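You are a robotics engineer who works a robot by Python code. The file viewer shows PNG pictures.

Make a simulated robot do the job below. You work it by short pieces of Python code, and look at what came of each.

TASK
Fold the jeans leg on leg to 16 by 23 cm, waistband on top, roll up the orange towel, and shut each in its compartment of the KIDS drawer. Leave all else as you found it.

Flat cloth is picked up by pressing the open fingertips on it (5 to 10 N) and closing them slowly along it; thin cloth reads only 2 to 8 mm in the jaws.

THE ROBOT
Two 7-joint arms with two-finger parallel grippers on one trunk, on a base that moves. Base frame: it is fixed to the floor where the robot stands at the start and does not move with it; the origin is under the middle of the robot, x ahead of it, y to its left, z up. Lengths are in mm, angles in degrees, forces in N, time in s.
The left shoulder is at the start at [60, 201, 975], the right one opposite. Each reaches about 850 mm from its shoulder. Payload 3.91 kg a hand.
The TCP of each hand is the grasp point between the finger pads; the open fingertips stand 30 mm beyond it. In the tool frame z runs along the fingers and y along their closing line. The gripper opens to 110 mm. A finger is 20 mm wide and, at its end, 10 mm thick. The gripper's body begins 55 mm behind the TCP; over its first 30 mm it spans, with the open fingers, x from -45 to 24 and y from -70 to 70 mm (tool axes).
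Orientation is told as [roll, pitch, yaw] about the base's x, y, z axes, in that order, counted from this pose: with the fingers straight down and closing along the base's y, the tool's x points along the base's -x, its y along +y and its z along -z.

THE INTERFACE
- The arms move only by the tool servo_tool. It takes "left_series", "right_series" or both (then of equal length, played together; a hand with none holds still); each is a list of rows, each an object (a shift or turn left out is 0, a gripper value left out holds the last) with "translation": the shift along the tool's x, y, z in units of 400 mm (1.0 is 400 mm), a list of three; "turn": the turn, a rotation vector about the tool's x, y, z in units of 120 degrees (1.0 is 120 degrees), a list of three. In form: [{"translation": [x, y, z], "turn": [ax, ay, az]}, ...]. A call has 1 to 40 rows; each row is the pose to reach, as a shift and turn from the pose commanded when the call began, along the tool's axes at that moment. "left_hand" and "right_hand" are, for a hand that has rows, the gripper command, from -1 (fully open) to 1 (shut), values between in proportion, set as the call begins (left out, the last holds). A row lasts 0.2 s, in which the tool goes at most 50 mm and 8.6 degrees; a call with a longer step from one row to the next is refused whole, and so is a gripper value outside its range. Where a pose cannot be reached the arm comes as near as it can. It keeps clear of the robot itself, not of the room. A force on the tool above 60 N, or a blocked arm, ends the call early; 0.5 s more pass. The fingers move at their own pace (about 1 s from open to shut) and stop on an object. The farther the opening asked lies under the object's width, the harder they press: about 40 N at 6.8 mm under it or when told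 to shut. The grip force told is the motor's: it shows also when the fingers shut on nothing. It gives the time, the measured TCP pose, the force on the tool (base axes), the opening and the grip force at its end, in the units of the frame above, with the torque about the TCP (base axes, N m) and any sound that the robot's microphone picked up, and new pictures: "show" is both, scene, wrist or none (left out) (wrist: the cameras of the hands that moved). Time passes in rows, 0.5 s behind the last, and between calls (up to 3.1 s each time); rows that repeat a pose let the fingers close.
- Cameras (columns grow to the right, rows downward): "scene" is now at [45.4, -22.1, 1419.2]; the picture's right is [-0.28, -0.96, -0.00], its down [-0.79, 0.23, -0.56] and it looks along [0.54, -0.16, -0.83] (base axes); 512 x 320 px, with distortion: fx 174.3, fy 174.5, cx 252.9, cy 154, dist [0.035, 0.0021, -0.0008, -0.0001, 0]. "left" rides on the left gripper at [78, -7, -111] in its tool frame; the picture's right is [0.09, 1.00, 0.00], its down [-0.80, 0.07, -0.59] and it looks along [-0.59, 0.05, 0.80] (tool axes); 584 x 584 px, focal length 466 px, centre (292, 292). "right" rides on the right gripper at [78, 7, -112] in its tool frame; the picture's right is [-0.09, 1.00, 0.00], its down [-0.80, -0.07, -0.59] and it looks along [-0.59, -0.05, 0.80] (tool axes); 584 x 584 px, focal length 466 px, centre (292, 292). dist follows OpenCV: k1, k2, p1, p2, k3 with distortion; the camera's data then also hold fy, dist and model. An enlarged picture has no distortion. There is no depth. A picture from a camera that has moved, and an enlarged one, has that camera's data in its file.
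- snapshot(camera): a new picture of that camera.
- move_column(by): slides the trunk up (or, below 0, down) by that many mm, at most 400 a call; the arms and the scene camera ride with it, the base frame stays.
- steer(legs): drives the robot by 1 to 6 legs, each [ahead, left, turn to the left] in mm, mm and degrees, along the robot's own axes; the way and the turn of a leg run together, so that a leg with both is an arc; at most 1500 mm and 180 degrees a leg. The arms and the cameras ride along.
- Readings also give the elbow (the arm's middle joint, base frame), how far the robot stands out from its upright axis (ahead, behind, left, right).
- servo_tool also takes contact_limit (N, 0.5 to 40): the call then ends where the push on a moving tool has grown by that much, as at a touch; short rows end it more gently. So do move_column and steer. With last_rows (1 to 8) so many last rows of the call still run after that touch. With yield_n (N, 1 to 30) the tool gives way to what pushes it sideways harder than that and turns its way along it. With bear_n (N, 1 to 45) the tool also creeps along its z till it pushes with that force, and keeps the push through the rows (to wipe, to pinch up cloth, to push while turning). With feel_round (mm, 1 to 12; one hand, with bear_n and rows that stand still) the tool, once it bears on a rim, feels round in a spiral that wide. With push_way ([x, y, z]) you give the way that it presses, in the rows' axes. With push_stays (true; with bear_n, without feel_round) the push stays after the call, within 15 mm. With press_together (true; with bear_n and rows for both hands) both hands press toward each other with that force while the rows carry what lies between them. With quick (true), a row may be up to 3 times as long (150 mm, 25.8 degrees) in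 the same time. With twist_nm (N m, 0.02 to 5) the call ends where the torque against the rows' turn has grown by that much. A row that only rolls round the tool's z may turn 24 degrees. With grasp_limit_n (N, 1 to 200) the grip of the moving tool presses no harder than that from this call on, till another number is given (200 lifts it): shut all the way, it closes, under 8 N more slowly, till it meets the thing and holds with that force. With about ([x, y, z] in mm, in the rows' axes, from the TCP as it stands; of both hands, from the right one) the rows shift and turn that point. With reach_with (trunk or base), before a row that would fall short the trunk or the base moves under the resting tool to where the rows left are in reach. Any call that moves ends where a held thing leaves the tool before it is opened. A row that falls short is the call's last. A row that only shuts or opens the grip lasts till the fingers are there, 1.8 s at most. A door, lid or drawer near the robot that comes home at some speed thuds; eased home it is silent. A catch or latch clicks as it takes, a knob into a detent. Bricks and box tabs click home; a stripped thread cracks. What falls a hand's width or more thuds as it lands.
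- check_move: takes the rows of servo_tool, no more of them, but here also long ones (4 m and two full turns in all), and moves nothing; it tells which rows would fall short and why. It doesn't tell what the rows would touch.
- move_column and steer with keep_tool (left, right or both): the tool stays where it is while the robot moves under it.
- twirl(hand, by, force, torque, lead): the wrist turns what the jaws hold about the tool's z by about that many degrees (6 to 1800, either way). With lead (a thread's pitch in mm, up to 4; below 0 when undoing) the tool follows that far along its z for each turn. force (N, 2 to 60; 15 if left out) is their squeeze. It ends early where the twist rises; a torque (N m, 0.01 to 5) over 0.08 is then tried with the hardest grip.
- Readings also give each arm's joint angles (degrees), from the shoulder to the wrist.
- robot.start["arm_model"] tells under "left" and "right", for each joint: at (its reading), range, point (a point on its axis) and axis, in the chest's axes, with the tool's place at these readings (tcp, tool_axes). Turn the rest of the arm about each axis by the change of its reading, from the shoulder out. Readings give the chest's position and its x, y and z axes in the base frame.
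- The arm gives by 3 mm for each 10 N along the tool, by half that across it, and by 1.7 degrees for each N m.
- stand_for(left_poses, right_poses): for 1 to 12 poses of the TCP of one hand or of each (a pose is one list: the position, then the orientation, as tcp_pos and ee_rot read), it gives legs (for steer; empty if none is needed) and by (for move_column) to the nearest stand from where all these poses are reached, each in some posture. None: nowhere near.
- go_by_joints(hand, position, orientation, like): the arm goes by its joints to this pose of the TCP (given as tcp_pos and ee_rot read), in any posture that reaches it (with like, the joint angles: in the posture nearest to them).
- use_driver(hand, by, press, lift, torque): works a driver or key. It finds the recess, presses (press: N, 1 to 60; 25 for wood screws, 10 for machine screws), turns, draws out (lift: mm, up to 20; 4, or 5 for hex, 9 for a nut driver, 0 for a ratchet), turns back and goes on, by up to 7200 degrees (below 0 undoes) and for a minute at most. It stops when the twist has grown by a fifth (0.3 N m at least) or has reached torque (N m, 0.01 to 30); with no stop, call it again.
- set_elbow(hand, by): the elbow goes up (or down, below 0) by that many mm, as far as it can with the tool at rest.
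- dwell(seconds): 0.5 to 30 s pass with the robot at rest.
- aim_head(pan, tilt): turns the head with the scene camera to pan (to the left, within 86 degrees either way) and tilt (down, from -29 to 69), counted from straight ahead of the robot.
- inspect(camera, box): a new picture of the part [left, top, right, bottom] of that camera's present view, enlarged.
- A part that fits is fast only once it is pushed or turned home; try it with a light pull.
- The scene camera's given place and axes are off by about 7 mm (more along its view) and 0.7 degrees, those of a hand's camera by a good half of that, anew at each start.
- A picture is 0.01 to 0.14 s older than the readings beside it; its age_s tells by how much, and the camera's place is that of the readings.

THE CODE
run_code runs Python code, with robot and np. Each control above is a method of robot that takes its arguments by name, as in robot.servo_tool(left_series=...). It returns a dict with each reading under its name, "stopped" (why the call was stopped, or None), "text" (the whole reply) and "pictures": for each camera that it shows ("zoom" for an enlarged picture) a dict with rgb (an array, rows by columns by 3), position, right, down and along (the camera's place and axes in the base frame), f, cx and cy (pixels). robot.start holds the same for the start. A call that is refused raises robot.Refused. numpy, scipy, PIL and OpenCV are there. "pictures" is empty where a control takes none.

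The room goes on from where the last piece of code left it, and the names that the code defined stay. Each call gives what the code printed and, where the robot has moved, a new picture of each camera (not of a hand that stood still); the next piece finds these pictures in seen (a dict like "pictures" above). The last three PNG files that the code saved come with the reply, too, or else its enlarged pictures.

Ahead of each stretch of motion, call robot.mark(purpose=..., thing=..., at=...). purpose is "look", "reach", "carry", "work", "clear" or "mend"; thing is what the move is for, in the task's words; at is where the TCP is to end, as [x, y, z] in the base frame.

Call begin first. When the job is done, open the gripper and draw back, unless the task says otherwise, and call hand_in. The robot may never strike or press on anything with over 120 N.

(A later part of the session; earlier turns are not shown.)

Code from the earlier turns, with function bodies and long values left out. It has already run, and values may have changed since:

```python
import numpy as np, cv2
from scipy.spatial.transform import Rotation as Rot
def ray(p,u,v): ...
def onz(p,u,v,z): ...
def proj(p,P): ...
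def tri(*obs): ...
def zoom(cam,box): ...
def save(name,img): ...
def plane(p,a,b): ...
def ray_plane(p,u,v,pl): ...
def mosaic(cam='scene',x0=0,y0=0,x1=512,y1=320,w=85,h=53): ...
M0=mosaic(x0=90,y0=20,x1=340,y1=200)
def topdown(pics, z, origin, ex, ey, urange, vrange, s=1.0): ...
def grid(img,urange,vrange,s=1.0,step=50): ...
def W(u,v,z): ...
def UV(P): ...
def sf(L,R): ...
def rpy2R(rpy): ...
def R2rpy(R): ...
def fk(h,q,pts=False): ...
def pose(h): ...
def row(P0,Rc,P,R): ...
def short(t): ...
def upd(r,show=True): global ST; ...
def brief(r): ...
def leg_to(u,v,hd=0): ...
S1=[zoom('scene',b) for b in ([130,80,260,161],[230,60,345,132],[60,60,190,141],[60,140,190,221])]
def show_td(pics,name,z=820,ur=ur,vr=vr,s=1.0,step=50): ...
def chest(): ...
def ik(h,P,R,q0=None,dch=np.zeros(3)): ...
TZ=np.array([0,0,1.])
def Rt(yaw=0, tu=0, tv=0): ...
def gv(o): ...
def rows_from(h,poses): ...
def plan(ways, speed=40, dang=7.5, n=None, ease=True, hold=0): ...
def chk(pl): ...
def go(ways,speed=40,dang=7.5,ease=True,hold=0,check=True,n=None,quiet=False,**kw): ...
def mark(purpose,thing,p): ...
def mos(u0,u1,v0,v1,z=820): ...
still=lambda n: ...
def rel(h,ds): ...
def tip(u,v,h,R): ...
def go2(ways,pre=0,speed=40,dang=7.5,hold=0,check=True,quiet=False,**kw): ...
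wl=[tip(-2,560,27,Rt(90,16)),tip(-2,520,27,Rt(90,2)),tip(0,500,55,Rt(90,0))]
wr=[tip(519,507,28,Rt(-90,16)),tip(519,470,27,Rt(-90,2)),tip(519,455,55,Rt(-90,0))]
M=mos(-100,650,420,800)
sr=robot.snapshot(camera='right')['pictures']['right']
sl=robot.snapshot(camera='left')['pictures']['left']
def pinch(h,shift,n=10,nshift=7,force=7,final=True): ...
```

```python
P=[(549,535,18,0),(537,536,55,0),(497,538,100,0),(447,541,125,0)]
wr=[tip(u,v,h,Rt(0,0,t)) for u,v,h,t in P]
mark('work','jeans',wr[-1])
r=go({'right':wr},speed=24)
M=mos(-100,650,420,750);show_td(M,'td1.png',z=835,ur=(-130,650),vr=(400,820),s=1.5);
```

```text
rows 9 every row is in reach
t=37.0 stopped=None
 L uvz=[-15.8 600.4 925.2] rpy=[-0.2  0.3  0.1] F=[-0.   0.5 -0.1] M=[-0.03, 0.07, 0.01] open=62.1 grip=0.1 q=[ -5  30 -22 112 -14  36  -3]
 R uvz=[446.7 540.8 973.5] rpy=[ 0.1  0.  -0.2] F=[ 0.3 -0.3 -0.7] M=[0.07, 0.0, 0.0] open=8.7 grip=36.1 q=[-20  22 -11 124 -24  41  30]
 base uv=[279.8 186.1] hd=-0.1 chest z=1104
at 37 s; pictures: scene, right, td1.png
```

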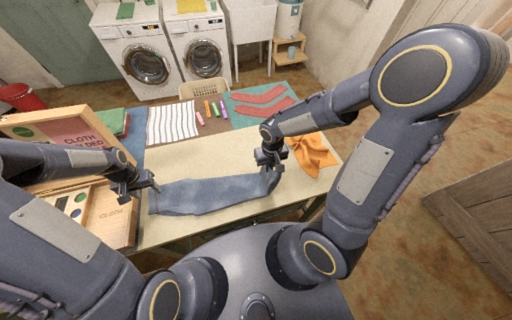

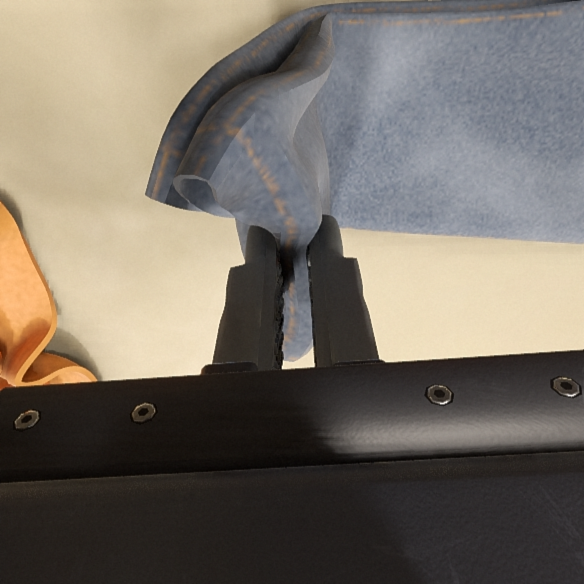

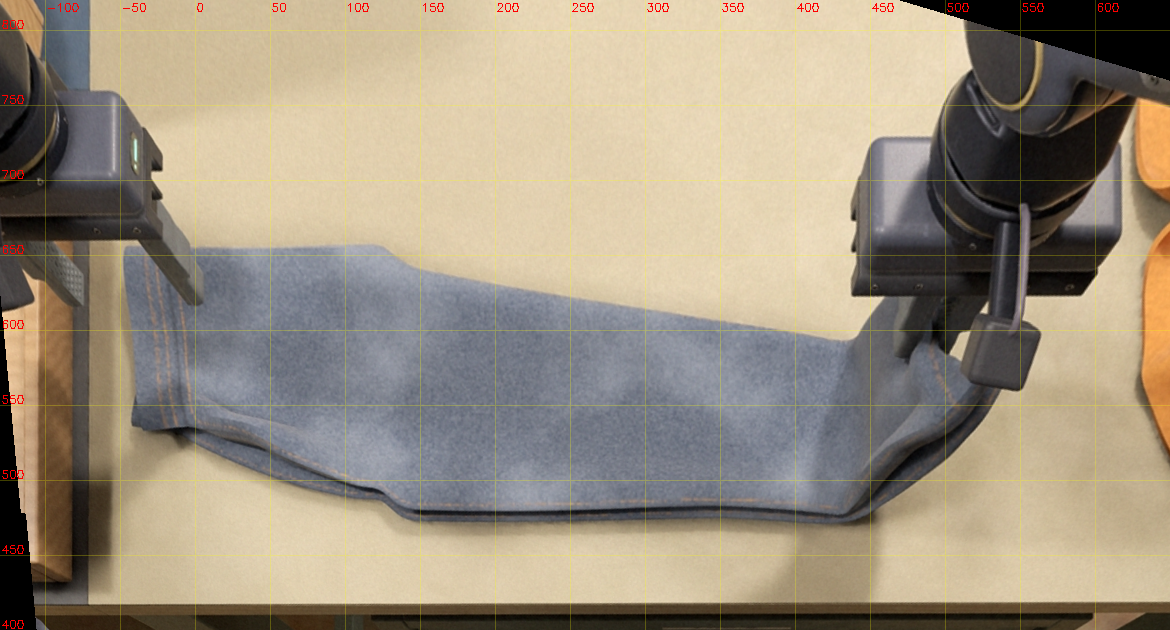

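```python
P=[(398,544,124,-4),(348,547,108,-12),(304,549,78,-20),(278,550,52,-25),(268,550,36,-25)]
wr=[tip(u,v,h,Rt(0,0,t)) for u,v,h,t in P]
mark('work','jeans',wr[-1])
r=go({'right':wr},speed=24)
M=mos(-100,500,420,750);show_td(M,'td1.png',z=840,ur=(-130,650),vr=(400,820),s=1.5);
sr=robot.snapshot(camera='right')['pictures']['right']
show_td([sr],'td3.png',z=840,ur=(140,480),vr=(420,700),s=2.5,step=20);
```

```text
rows 11 every row is in reach
t=39.7 stopped=None
 L uvz=[-16.4 600.4 925. ] rpy=[-0.2  0.3  0.1] F=[0.1 0.3 0.1] M=[0.0, 0.04, 0.0] open=62.1 grip=0.1 q=[ -5  30 -22 112 -14  36  -2]
 R uvz=[255.7 550.  883.2] rpy=[-24.9  -0.1  -0.1] F=[ 0.4 -0.  -0.7] M=[0.01, 0.01, 0.0] open=8.7 grip=35.9 q=[-50  64 -10  96 -27  57  66]
 base uv=[279.8 186.1] hd=-0.1 chest z=1104
at 40 s; pictures: scene, right, td1.png, td3.png
```

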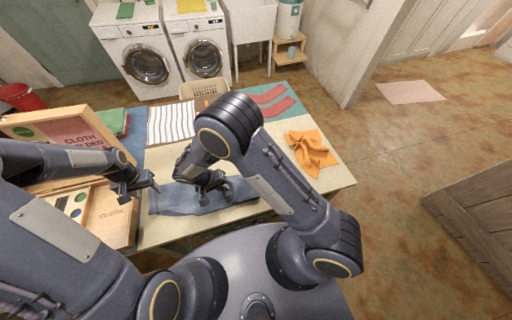

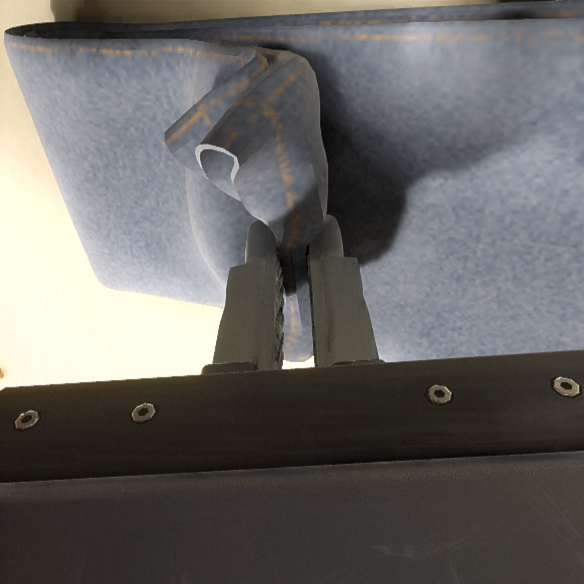

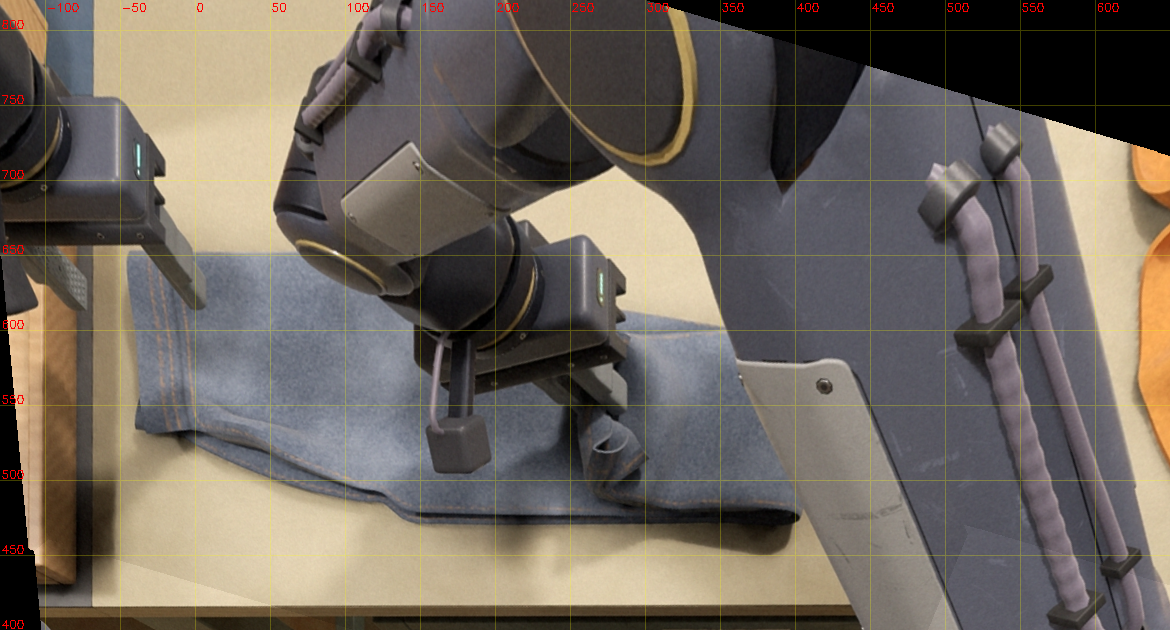

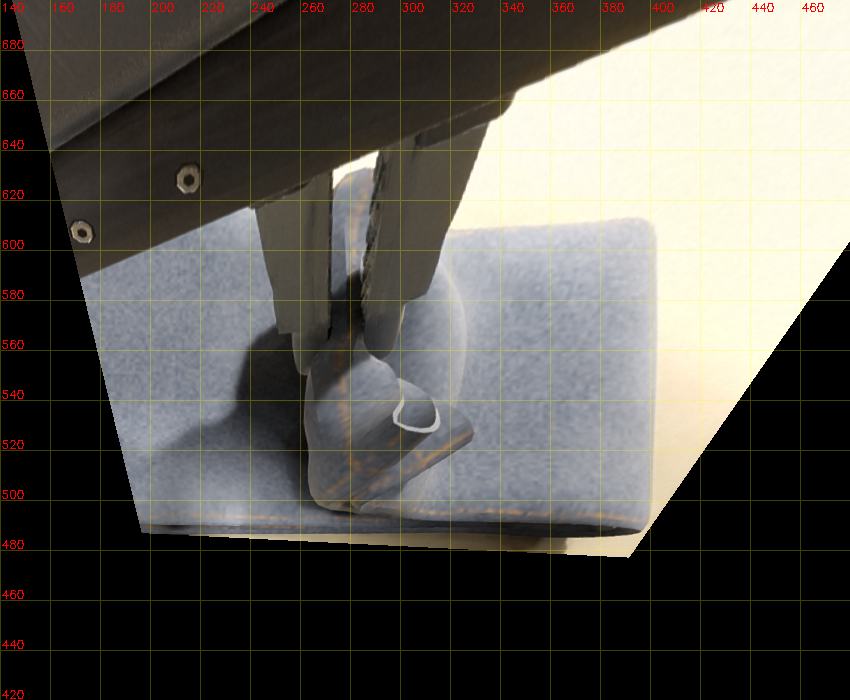

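```python
wr=[tip(252,550,35,Rt(0,0,-16)),tip(208,550,32,Rt(0,0,-2)),tip(192,550,60,Rt(0,0,0))]
mark('clear','jeans',wr[-1])
r=go2({'right':wr},pre=2,speed=16,dang=5,right_hand=gv(28))
sr=robot.snapshot(camera='right')['pictures']['right']
show_td([sr],'td3.png',z=840,ur=(80,420),vr=(420,700),s=2.5,step=20);
```

```text
rows 10 every row is in reach
t=42.8 stopped=None
 L uvz=[-16.6 600.3 924.9] rpy=[-0.2  0.3  0.1] F=[ 0.   0.4 -0.1] M=[-0.02, 0.05, 0.0] open=62.1 grip=0.1 q=[ -5  30 -22 112 -14  36  -3]
 R uvz=[191.4 550.3 910.1] rpy=[0.  0.2 0.2] F=[-0.  -0.3 -0.2] M=[0.0, -0.04, 0.0] open=27.8 grip=0.1 q=[-43  55  -1 100 -22  41  60]
 base uv=[279.8 186.1] hd=-0.1 chest z=1104
at 43 s; pictures: scene, right, td3.png
```

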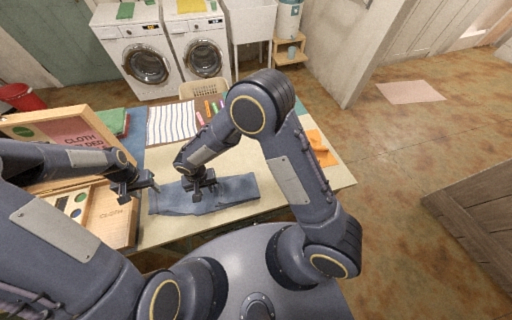

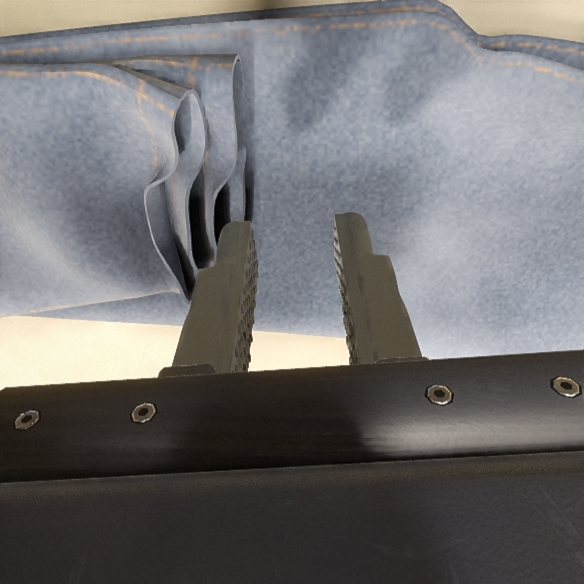

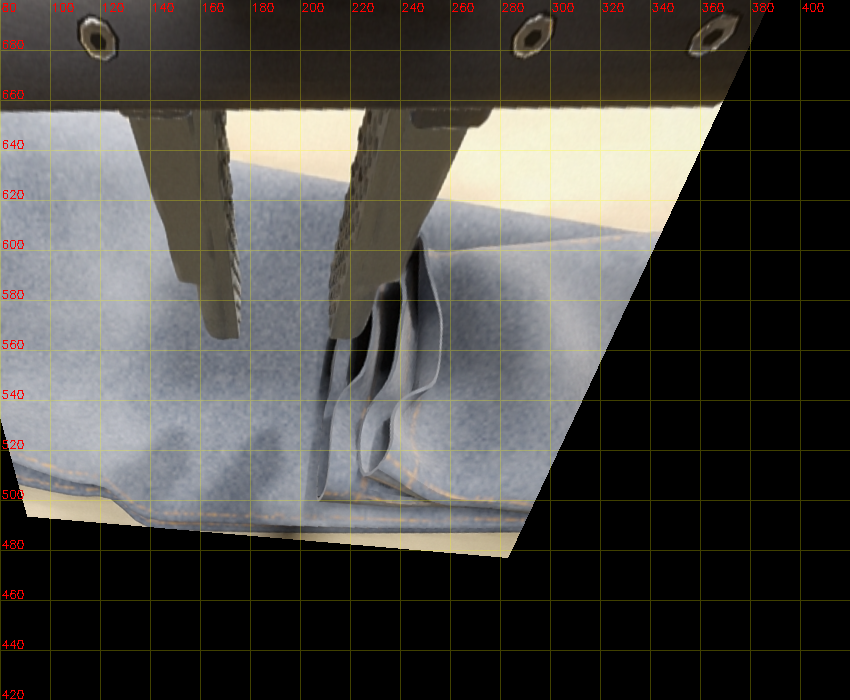

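```python
R_=Rt(0)
wr=[tip(228,553,70,R_),tip(272,556,56,R_),tip(272,556,24,R_),tip(248,556,15,R_),tip(222,556,13,R_),tip(214,556,40,R_),tip(250,556,85,R_)]
mark('work','jeans',wr[4])
r=go({'right':wr},speed=22)
sr=robot.snapshot(camera='right')['pictures']['right']
show_td([sr],'td3.png',z=840,ur=(80,420),vr=(420,700),s=2.5,step=20);
```

```text
rows 13 every row is in reach
t=45.7 stopped=None
 L uvz=[-16.3 600.3 925. ] rpy=[-0.2  0.3  0.1] F=[ 0.   0.4 -0.2] M=[-0.01, 0.05, 0.0] open=62.1 grip=0.0 q=[ -5  30 -22 112 -14  36  -3]
 R uvz=[251.1 556.1 934.7] rpy=[-0.1 -0.2  0.1] F=[ 0.2 -0.2  0.1] M=[0.03, -0.01, 0.0] open=27.8 grip=0.1 q=[-38  46  -1 107 -24  41  56]
 base uv=[279.8 186.1] hd=-0.1 chest z=1104
at 46 s; pictures: scene, right, td3.png
```

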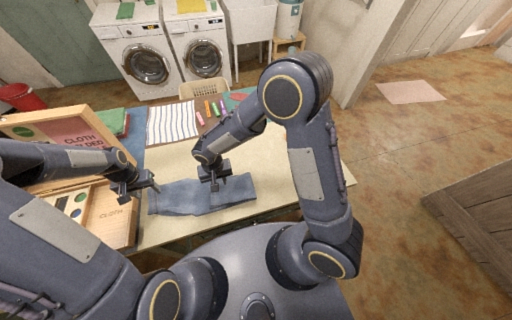

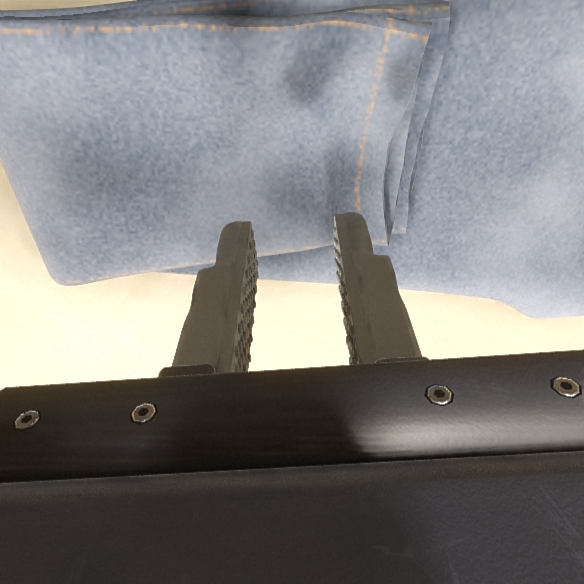

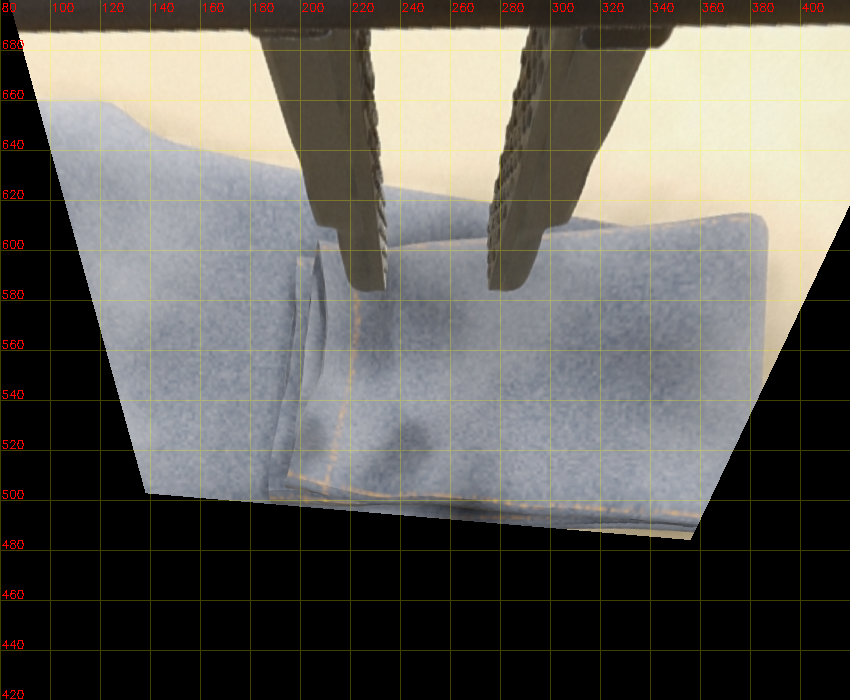

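```python
mark('clear','jeans',(700,600,960))
r=go({'right':[(700,600,960,Rt(0))]},right_hand=gv(40))
M=mos(-100,500,420,750);show_td(M,'td1.png',z=840,ur=(-130,650),vr=(400,820),s=1.5);
sl=robot.snapshot(camera='left')['pictures']['left']
show_td([sl],'td2.png',z=838,ur=(-130,170),vr=(480,740),s=2.5,step=20);
```

```text
rows 13 every row is in reach
t=49.5 stopped=None
 L uvz=[-15.4 600.4 925.3] rpy=[-0.2  0.3  0.1] F=[-0.2  0.6  0. ] M=[-0.05, 0.07, 0.01] open=62.1 grip=0.0 q=[ -5  30 -22 112 -14  36  -3]
 R uvz=[699.6 599.2 959.5] rpy=[ 0.1  0.  -0.3] F=[ 0.1 -0.1 -0.1] M=[0.01, -0.01, -0.01] open=39.7 grip=0.2 q=[ 21  25  -9 100 -19  48 -16]
 base uv=[279.8 186.1] hd=-0.1 chest z=1104
at 49 s; pictures: scene, right, td1.png, td2.png
```

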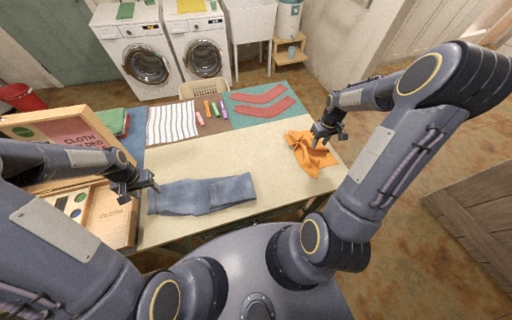

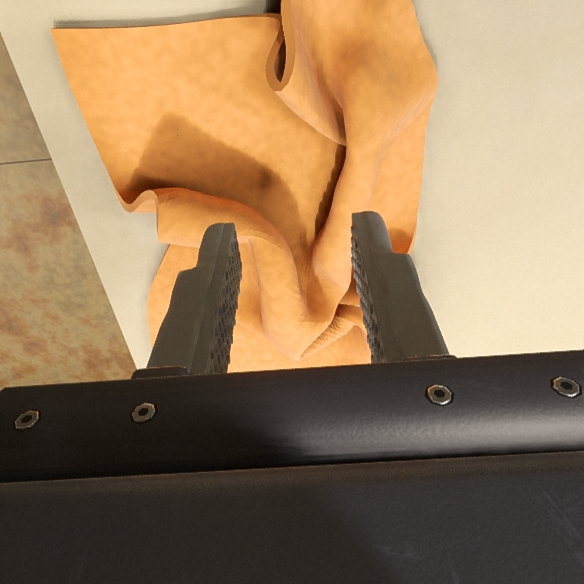

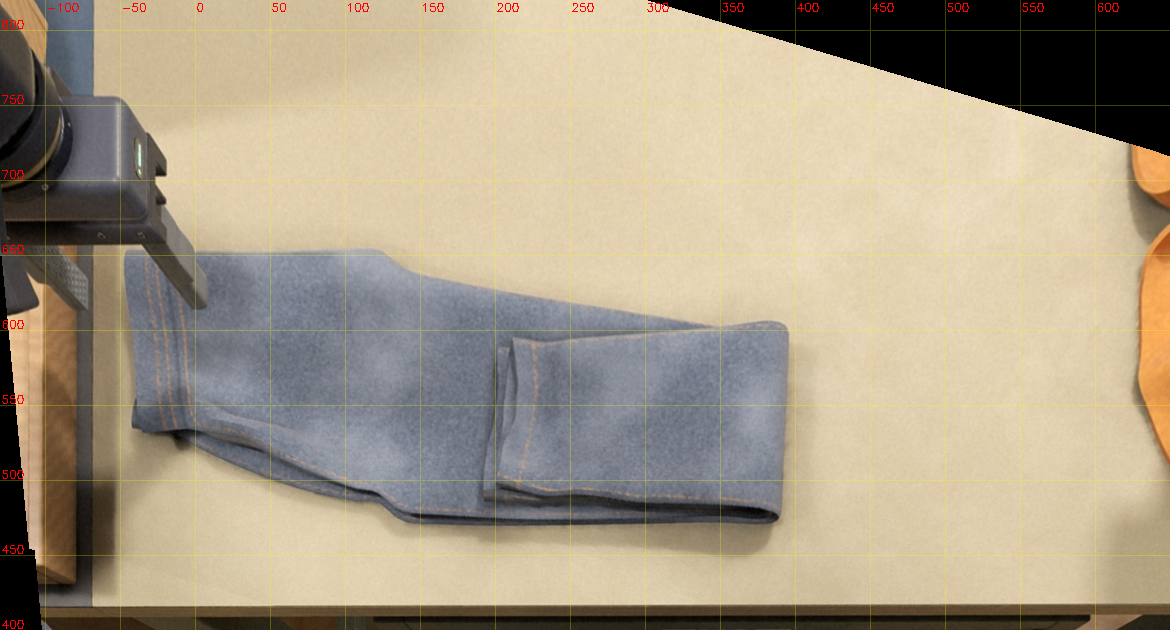

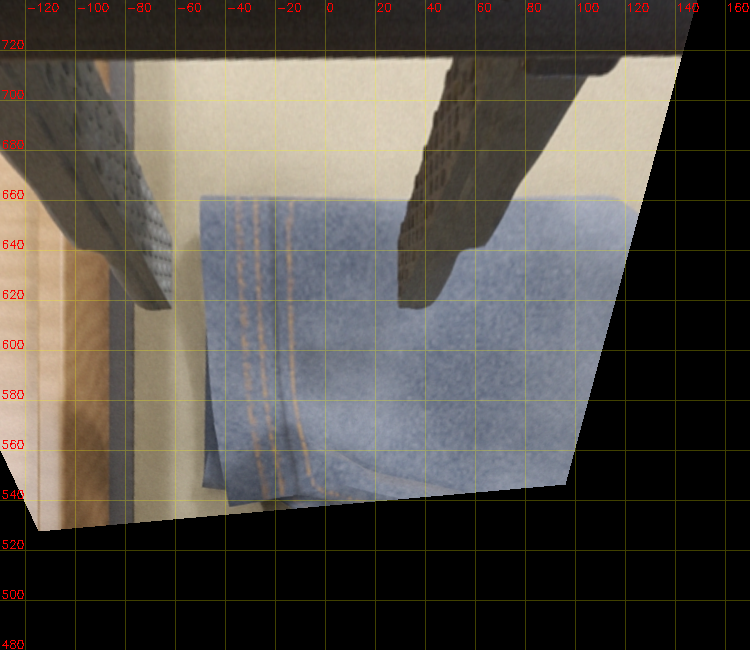

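```python
mark('reach','jeans',(-25,595,854))
r=go({'left':[(-25,595,860,Rt(0,0,-3))]},speed=25)
mark('work','jeans',(-9,595,854))
r=pinch('left',(16,0,0),n=13,nshift=11)
```

```text
rows 4 every row is in reach
t=50.6 stopped=None
 L uvz=[-25.1 594.8 859.4] rpy=[-2.9 -0.2  0.1] F=[0.4 0.2 0.1] M=[0.03, 0.04, 0.01] open=62.1 grip=0.0 q=[  5  38 -18 112 -11  26  -9]
 R uvz=[699.2 599.2 959.6] rpy=[ 0.1  0.  -0.3] F=[ 0.1 -0.1 -0.1] M=[0.01, 0.0, -0.01] open=39.7 grip=0.1 q=[ 21  25  -9 100 -19  48 -16]
 base uv=[279.8 186.1] hd=-0.1 chest z=1104
t=51.6 stopped=None
 L uvz=[-24.6 594.7 853.3] rpy=[-2.9 -0.2  0.1] F=[-0.4  1.   5.4] M=[-0.11, 0.05, 0.01] open=61.8 grip=0.1 q=[  6  40 -18 112 -11  25  -9]
 R uvz=[699.4 599.1 959.6] rpy=[ 0.1  0.  -0.3] F=[ 0.2 -0.2 -0.1] M=[0.01, 0.0, 0.0] open=39.7 grip=0.1 q=[ 21  25  -9 100 -19  48 -16]
 base uv=[279.8 186.1] hd=-0.1 chest z=1104
t=55.4 stopped=None
 L uvz=[ -7.7 595.3 854.1] rpy=[-3.1 -0.2 -0.4] F=[ 0.7 -0.5  7.7] M=[-0.12, -0.05, 0.0] open=21.8 grip=4.9 q=[  3  40 -18 112 -11  24  -7]
 R uvz=[699.5 598.9 959.7] rpy=[ 0.1  0.  -0.3] F=[ 0.   0.  -0.2] M=[-0.01, 0.0, 0.0] open=39.7 grip=0.1 q=[ 21  25  -9 100 -19  48 -16]
 base uv=[279.8 186.1] hd=-0.1 chest z=1104
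t=57.0 stopped=None
 L uvz=[ -7.4 594.8 854.7] rpy=[-3.1 -0.5 -0.3] F=[1.2 0.  7.2] M=[-0.11, 0.0, 0.01] open=9.3 grip=39.8 q=[  3  40 -18 113 -11  24  -7]
 R uvz=[699.7 598.9 959.7] rpy=[ 0.1  0.  -0.3] F=[ 0.   0.  -0.1] M=[-0.01, 0.01, -0.01] open=39.7 grip=0.0 q=[ 21  25  -9 100 -19  48 -16]
 base uv=[279.8 186.1] hd=-0.1 chest z=1104
at 57 s; pictures: scene, left
```

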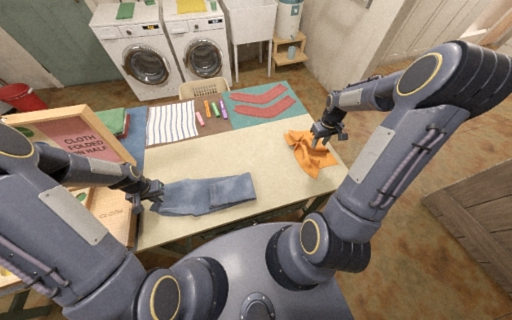

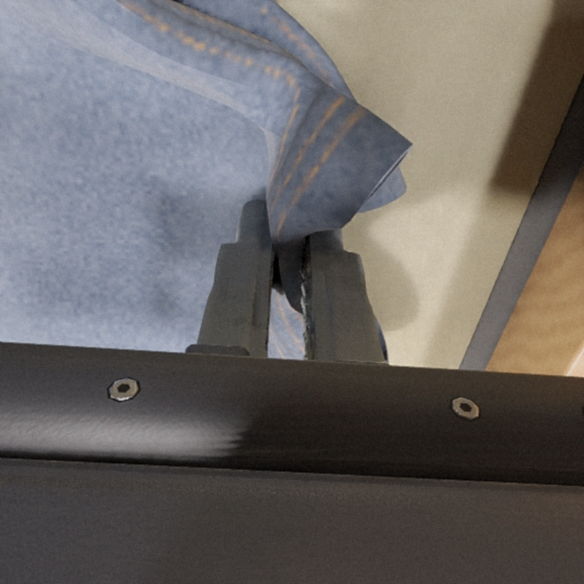

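```python
P=[(4,594,45,0,0),(44,590,100,-2,0),(100,583,133,-4,0),(155,577,141,-6,4),(215,571,124,-8,12),(262,567,92,-10,20),(290,564,62,-12,25),(301,563,45,-12,25)]
def Ry(yaw,t): return Rot.from_rotvec(TZ*np.radians(yaw)).as_matrix()@Rt(0,0,t)
wl=[tip(u,v,h,Ry(y,t)) for u,v,h,y,t in P]
chk(plan({'left':wl},speed=24))
mark('work','jeans',wl[-1])
r=go({'left':wl},speed=24)
M=mos(100,500,420,750);show_td(M,'td1.png',z=845,ur=(50,500),vr=(400,720),s=2);
sl=robot.snapshot(camera='left')['pictures']['left']
show_td([sl],'td2.png',z=845,ur=(110,450),vr=(440,720),s=2.5,step=20);
```

```text
rows 19 every row is in reach
rows 19 every row is in reach
t=61.8 stopped=None
 L uvz=[312.1 561.4 889.3] rpy=[ 24.9   0.  -11.9] F=[-0.3  0.2 -0.4] M=[-0.09, 0.02, 0.06] open=8.4 grip=39.8 q=[-58  65 -19  96 -21  52  50]
 R uvz=[700.  599.  959.4] rpy=[ 0.1  0.  -0.3] F=[ 0.2 -0.1 -0.2] M=[0.01, 0.01, 0.0] open=39.7 grip=0.1 q=[ 21  25  -9 100 -19  48 -16]
 base uv=[279.8 186.1] hd=-0.1 chest z=1104
at 62 s; pictures: scene, left, td1.png, td2.png
```

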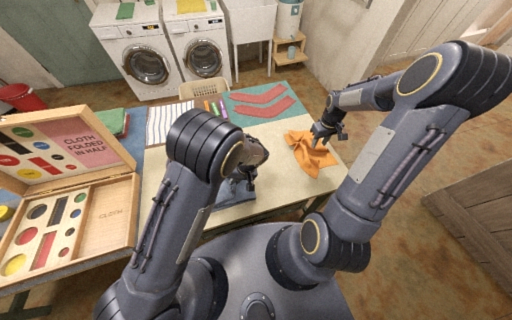

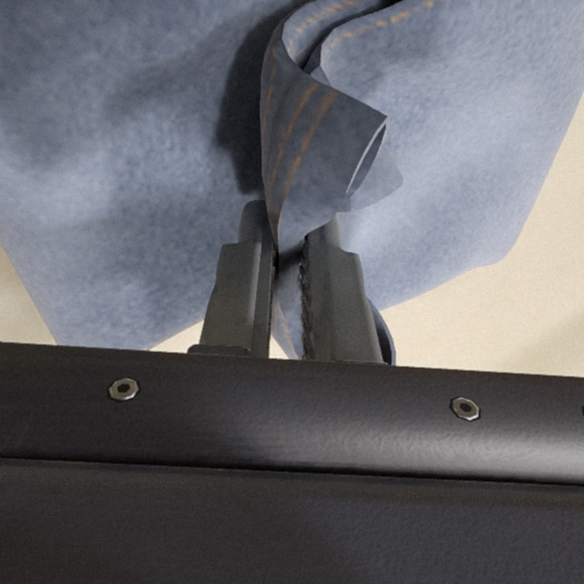

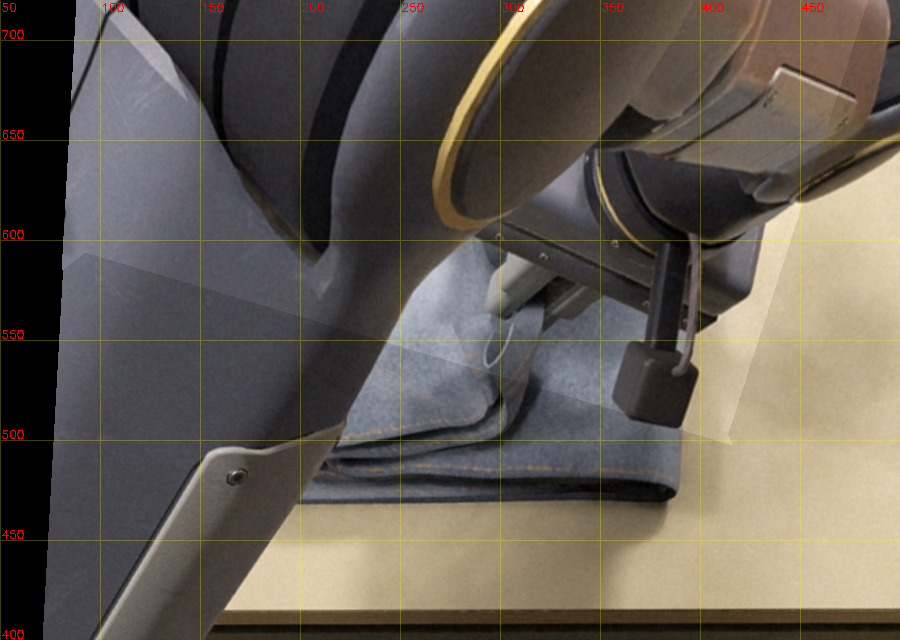

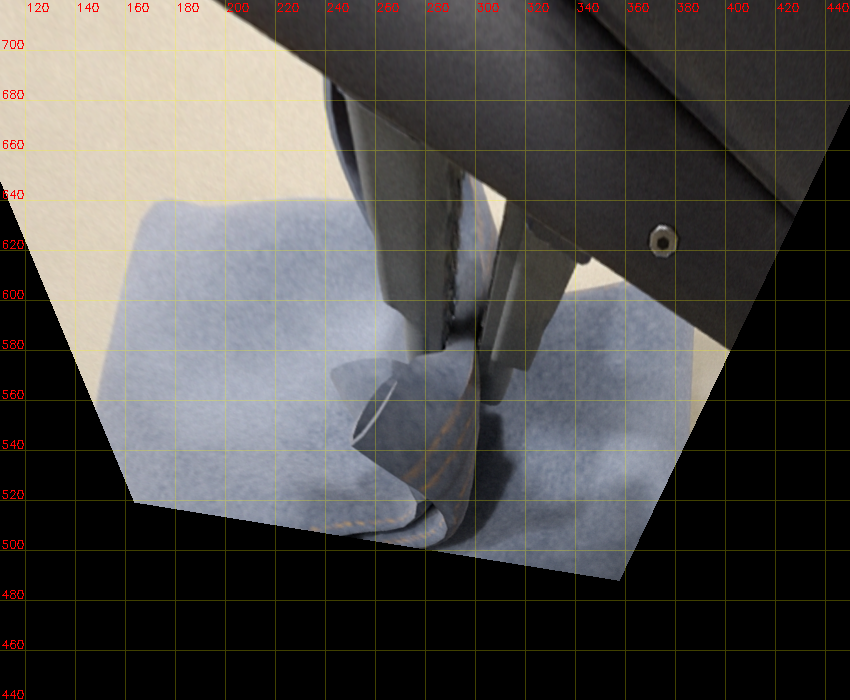

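```python
r=go({'left':[tip(322,564,42,Ry(-8,25))]},speed=14)
wl=[tip(338,563,41,Ry(-8,16)),tip(380,559,36,Ry(-6,2)),tip(400,559,70,Ry(-4,0))]
mark('clear','jeans',wl[-1])
r=go2({'left':wl},pre=2,speed=16,dang=5,left_hand=gv(28))
M=mos(100,500,420,750);show_td(M,'td1.png',z=845,ur=(50,500),vr=(400,720),s=2);
sl=robot.snapshot(camera='left')['pictures']['left']
show_td([sl],'td2.png',z=845,ur=(110,450),vr=(440,720),s=2.5,step=20);
```

```text
rows 3 every row is in reach
t=63.2 stopped=None
 L uvz=[335.2 562.3 888.9] rpy=[25.3  0.3 -8. ] F=[-0.6  0.5 -0.5] M=[-0.08, 0.05, 0.01] open=8.4 grip=39.5 q=[-59  67 -18  90 -18  57  52]
 R uvz=[700.1 599.1 959.4] rpy=[ 0.1  0.  -0.3] F=[ 0.2 -0.1 -0.2] M=[0.02, 0.01, 0.0] open=39.7 grip=0.1 q=[ 21  25  -9 100 -19  48 -16]
 base uv=[279.8 186.1] hd=-0.1 chest z=1104
rows 11 every row is in reach
t=66.3 stopped=None
 L uvz=[399.8 558.7 920.4] rpy=[ 0.   0.  -4.1] F=[0.  0.3 0. ] M=[-0.02, 0.05, 0.0] open=28.4 grip=0.0 q=[-51  58  -9  93  -9  44  49]
 R uvz=[700.  599.  959.4] rpy=[ 0.1  0.  -0.3] F=[ 0.2 -0.1  0. ] M=[0.02, 0.01, 0.0] open=39.7 grip=0.1 q=[ 21  25  -9 100 -19  48 -16]
 base uv=[279.8 186.1] hd=-0.1 chest z=1104
at 66 s; pictures: scene, left, td1.png, td2.png
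```

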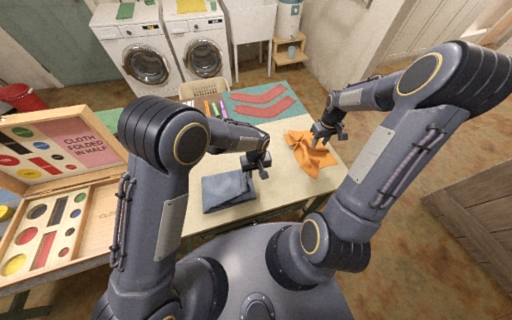

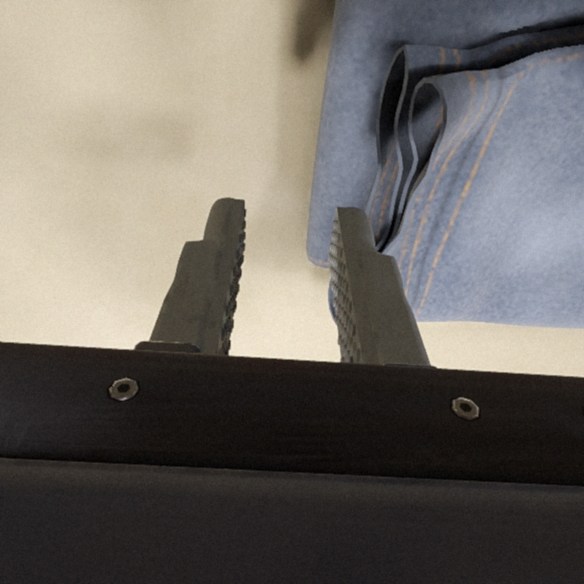

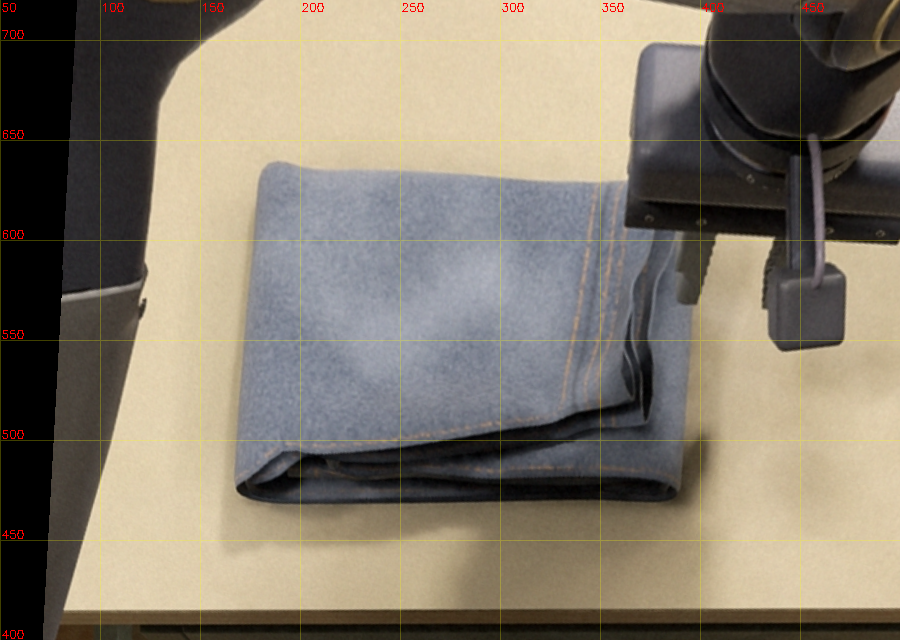

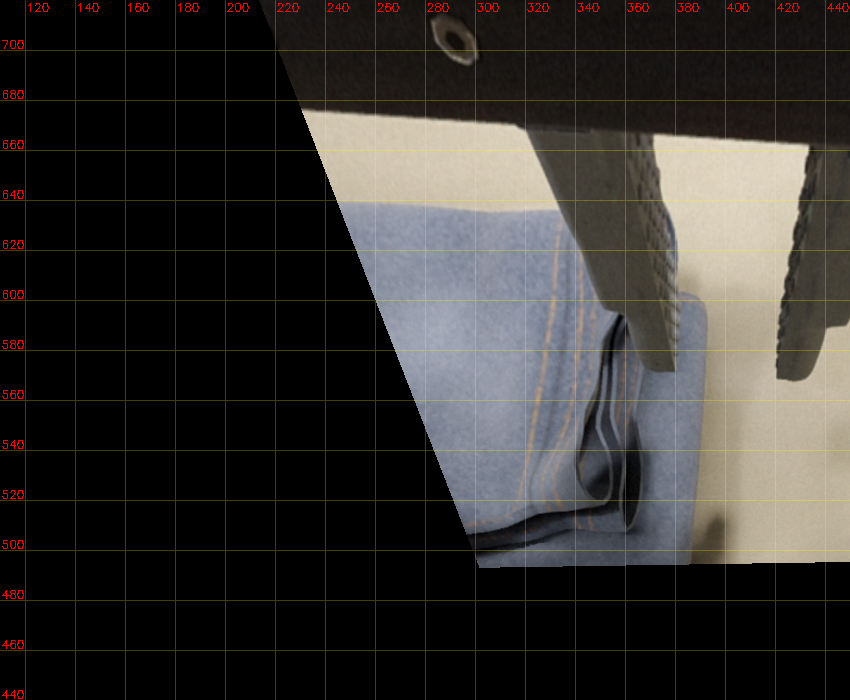

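```python
R_=Ry(-4,0)
wl=[tip(365,554,76,R_),tip(334,548,60,R_),tip(334,548,30,R_),tip(348,547,20,R_),tip(356,547,24,R_),tip(362,550,60,R_),tip(400,560,100,R_)]
mark('work','jeans',wl[3])
r=go({'left':wl},speed=22)
M=mos(100,900,420,900);show_td(M,'td1.png',z=835,ur=(100,900),vr=(400,900),s=1.5);
show_td(M0,'td2.png',z=828,ur=(580,900),vr=(460,860),s=2.2,step=20);
sr=robot.snapshot(camera='right')['pictures']['right']
show_td([sr],'td3.png',z=828,ur=(580,900),vr=(460,860),s=2.2,step=20);
```

```text
rows 11 every row is in reach
t=69.0 stopped=None
 L uvz=[399.8 560.3 949.7] rpy=[ 0.   0.  -4.1] F=[-0.4  0.1 -0.1] M=[-0.05, 0.01, 0.01] open=28.4 grip=0.1 q=[-52  54  -9  92  -9  48  48]
 R uvz=[700.  599.  959.4] rpy=[ 0.1  0.  -0.3] F=[ 0.2 -0.1 -0.1] M=[0.02, 0.0, 0.0] open=39.7 grip=0.0 q=[ 21  25  -9 100 -19  48 -16]
 base uv=[279.8 186.1] hd=-0.1 chest z=1104
at 69 s; pictures: scene, left, td1.png, td2.png, td3.png
```

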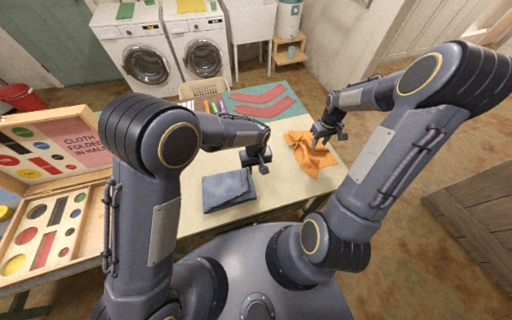

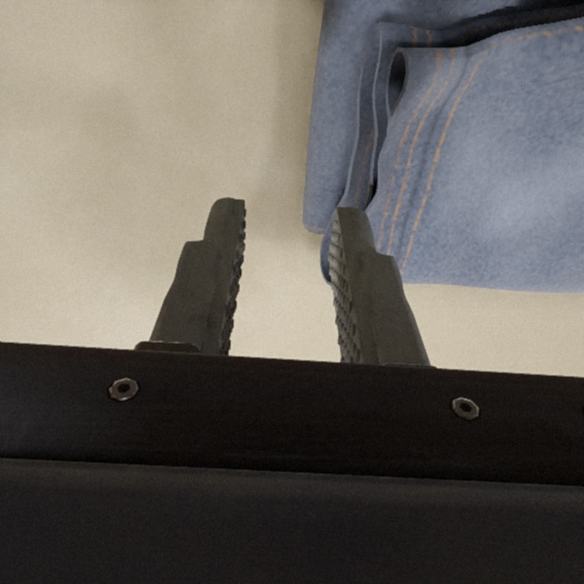

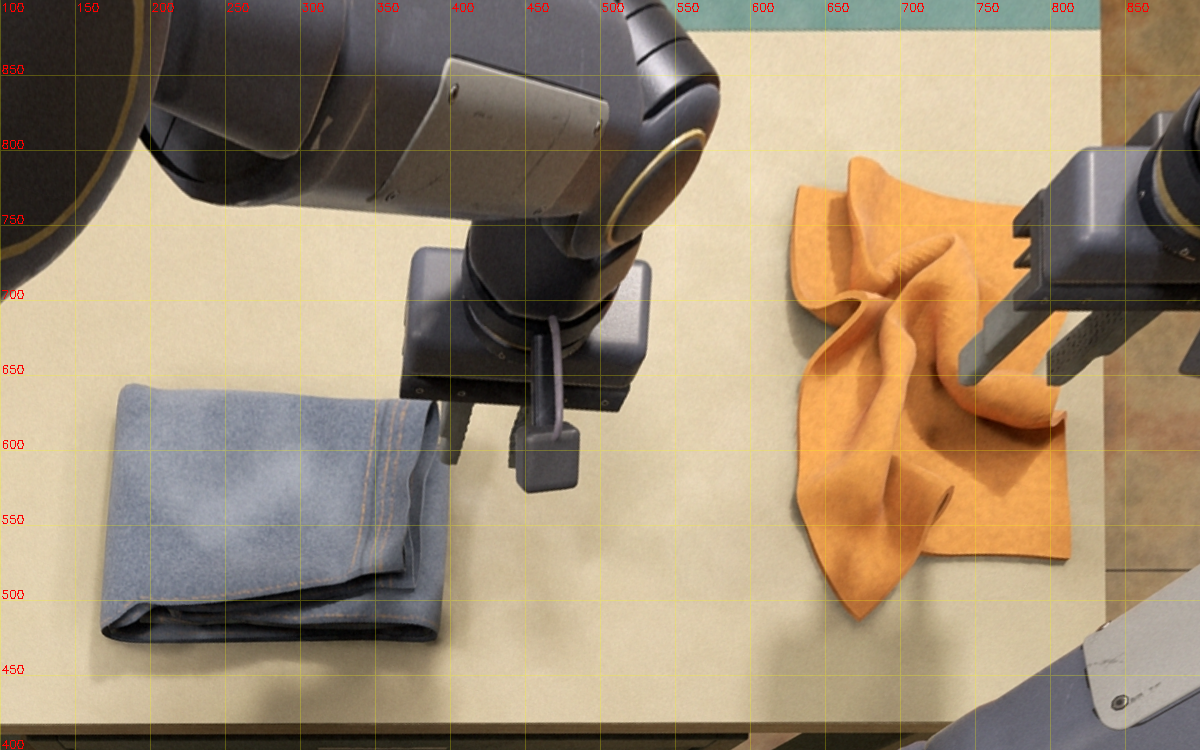

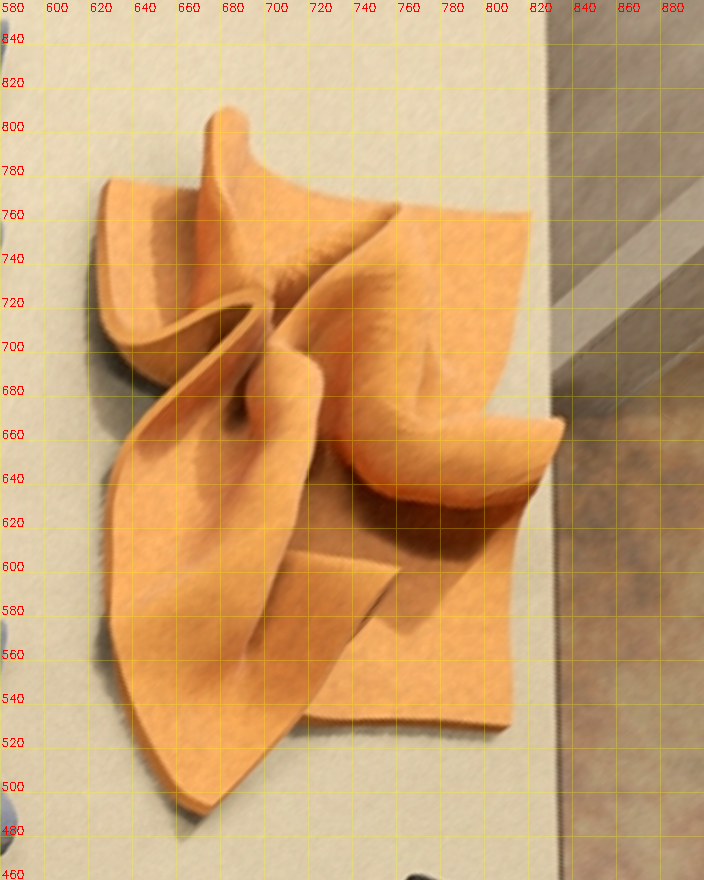

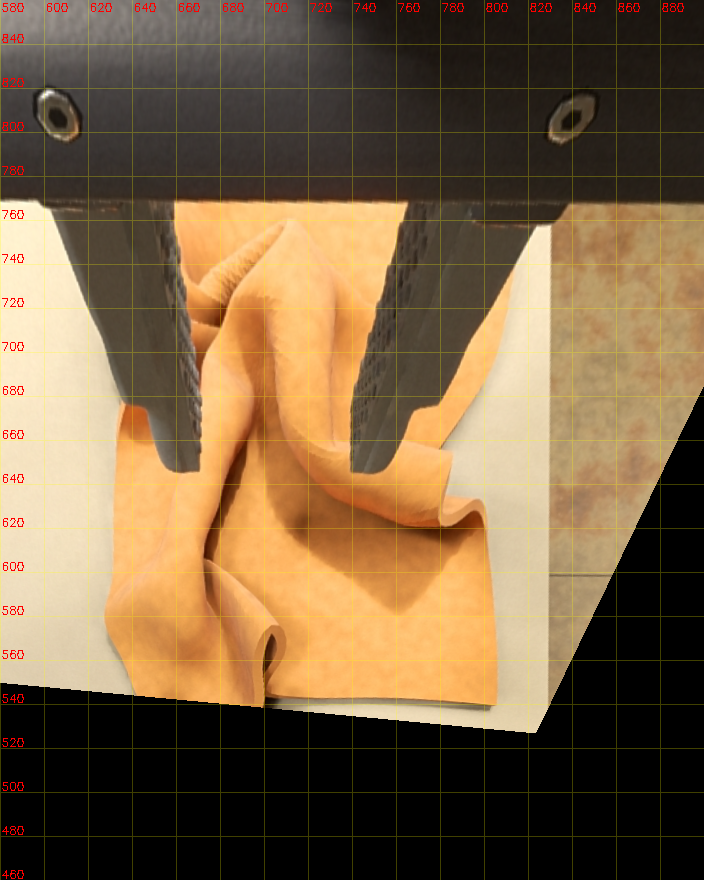

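```python
zt1=zoom('scene',[272,122,357,180])
zt0=S1[1]
def big(p,name,k=2):
    im=cv2.resize(p['rgb'],None,fx=k,fy=k,interpolation=cv2.INTER_CUBIC)
    for x in range(0,p['rgb'].shape[1],50): cv2.putText(im,str(x),(x*k,10),0,0.4,(255,0,0),1);cv2.line(im,(x*k,0),(x*k,14),(255,0,0),1)
    for y in range(0,p['rgb'].shape[0],50): cv2.putText(im,str(y),(0,y*k),0,0.4,(255,0,0),1);cv2.line(im,(0,y*k),(14,y*k),(255,0,0),1)
    save(name,im)
big(zt1,'a.png');big(S1[1],'b.png');
sr2=sr
save('c.png',cv2.resize(sr['rgb'][:400,:480],None,fx=2,fy=2,interpolation=cv2.INTER_CUBIC))
```

```text
at 69 s; pictures: a.png, b.png, c.png
```

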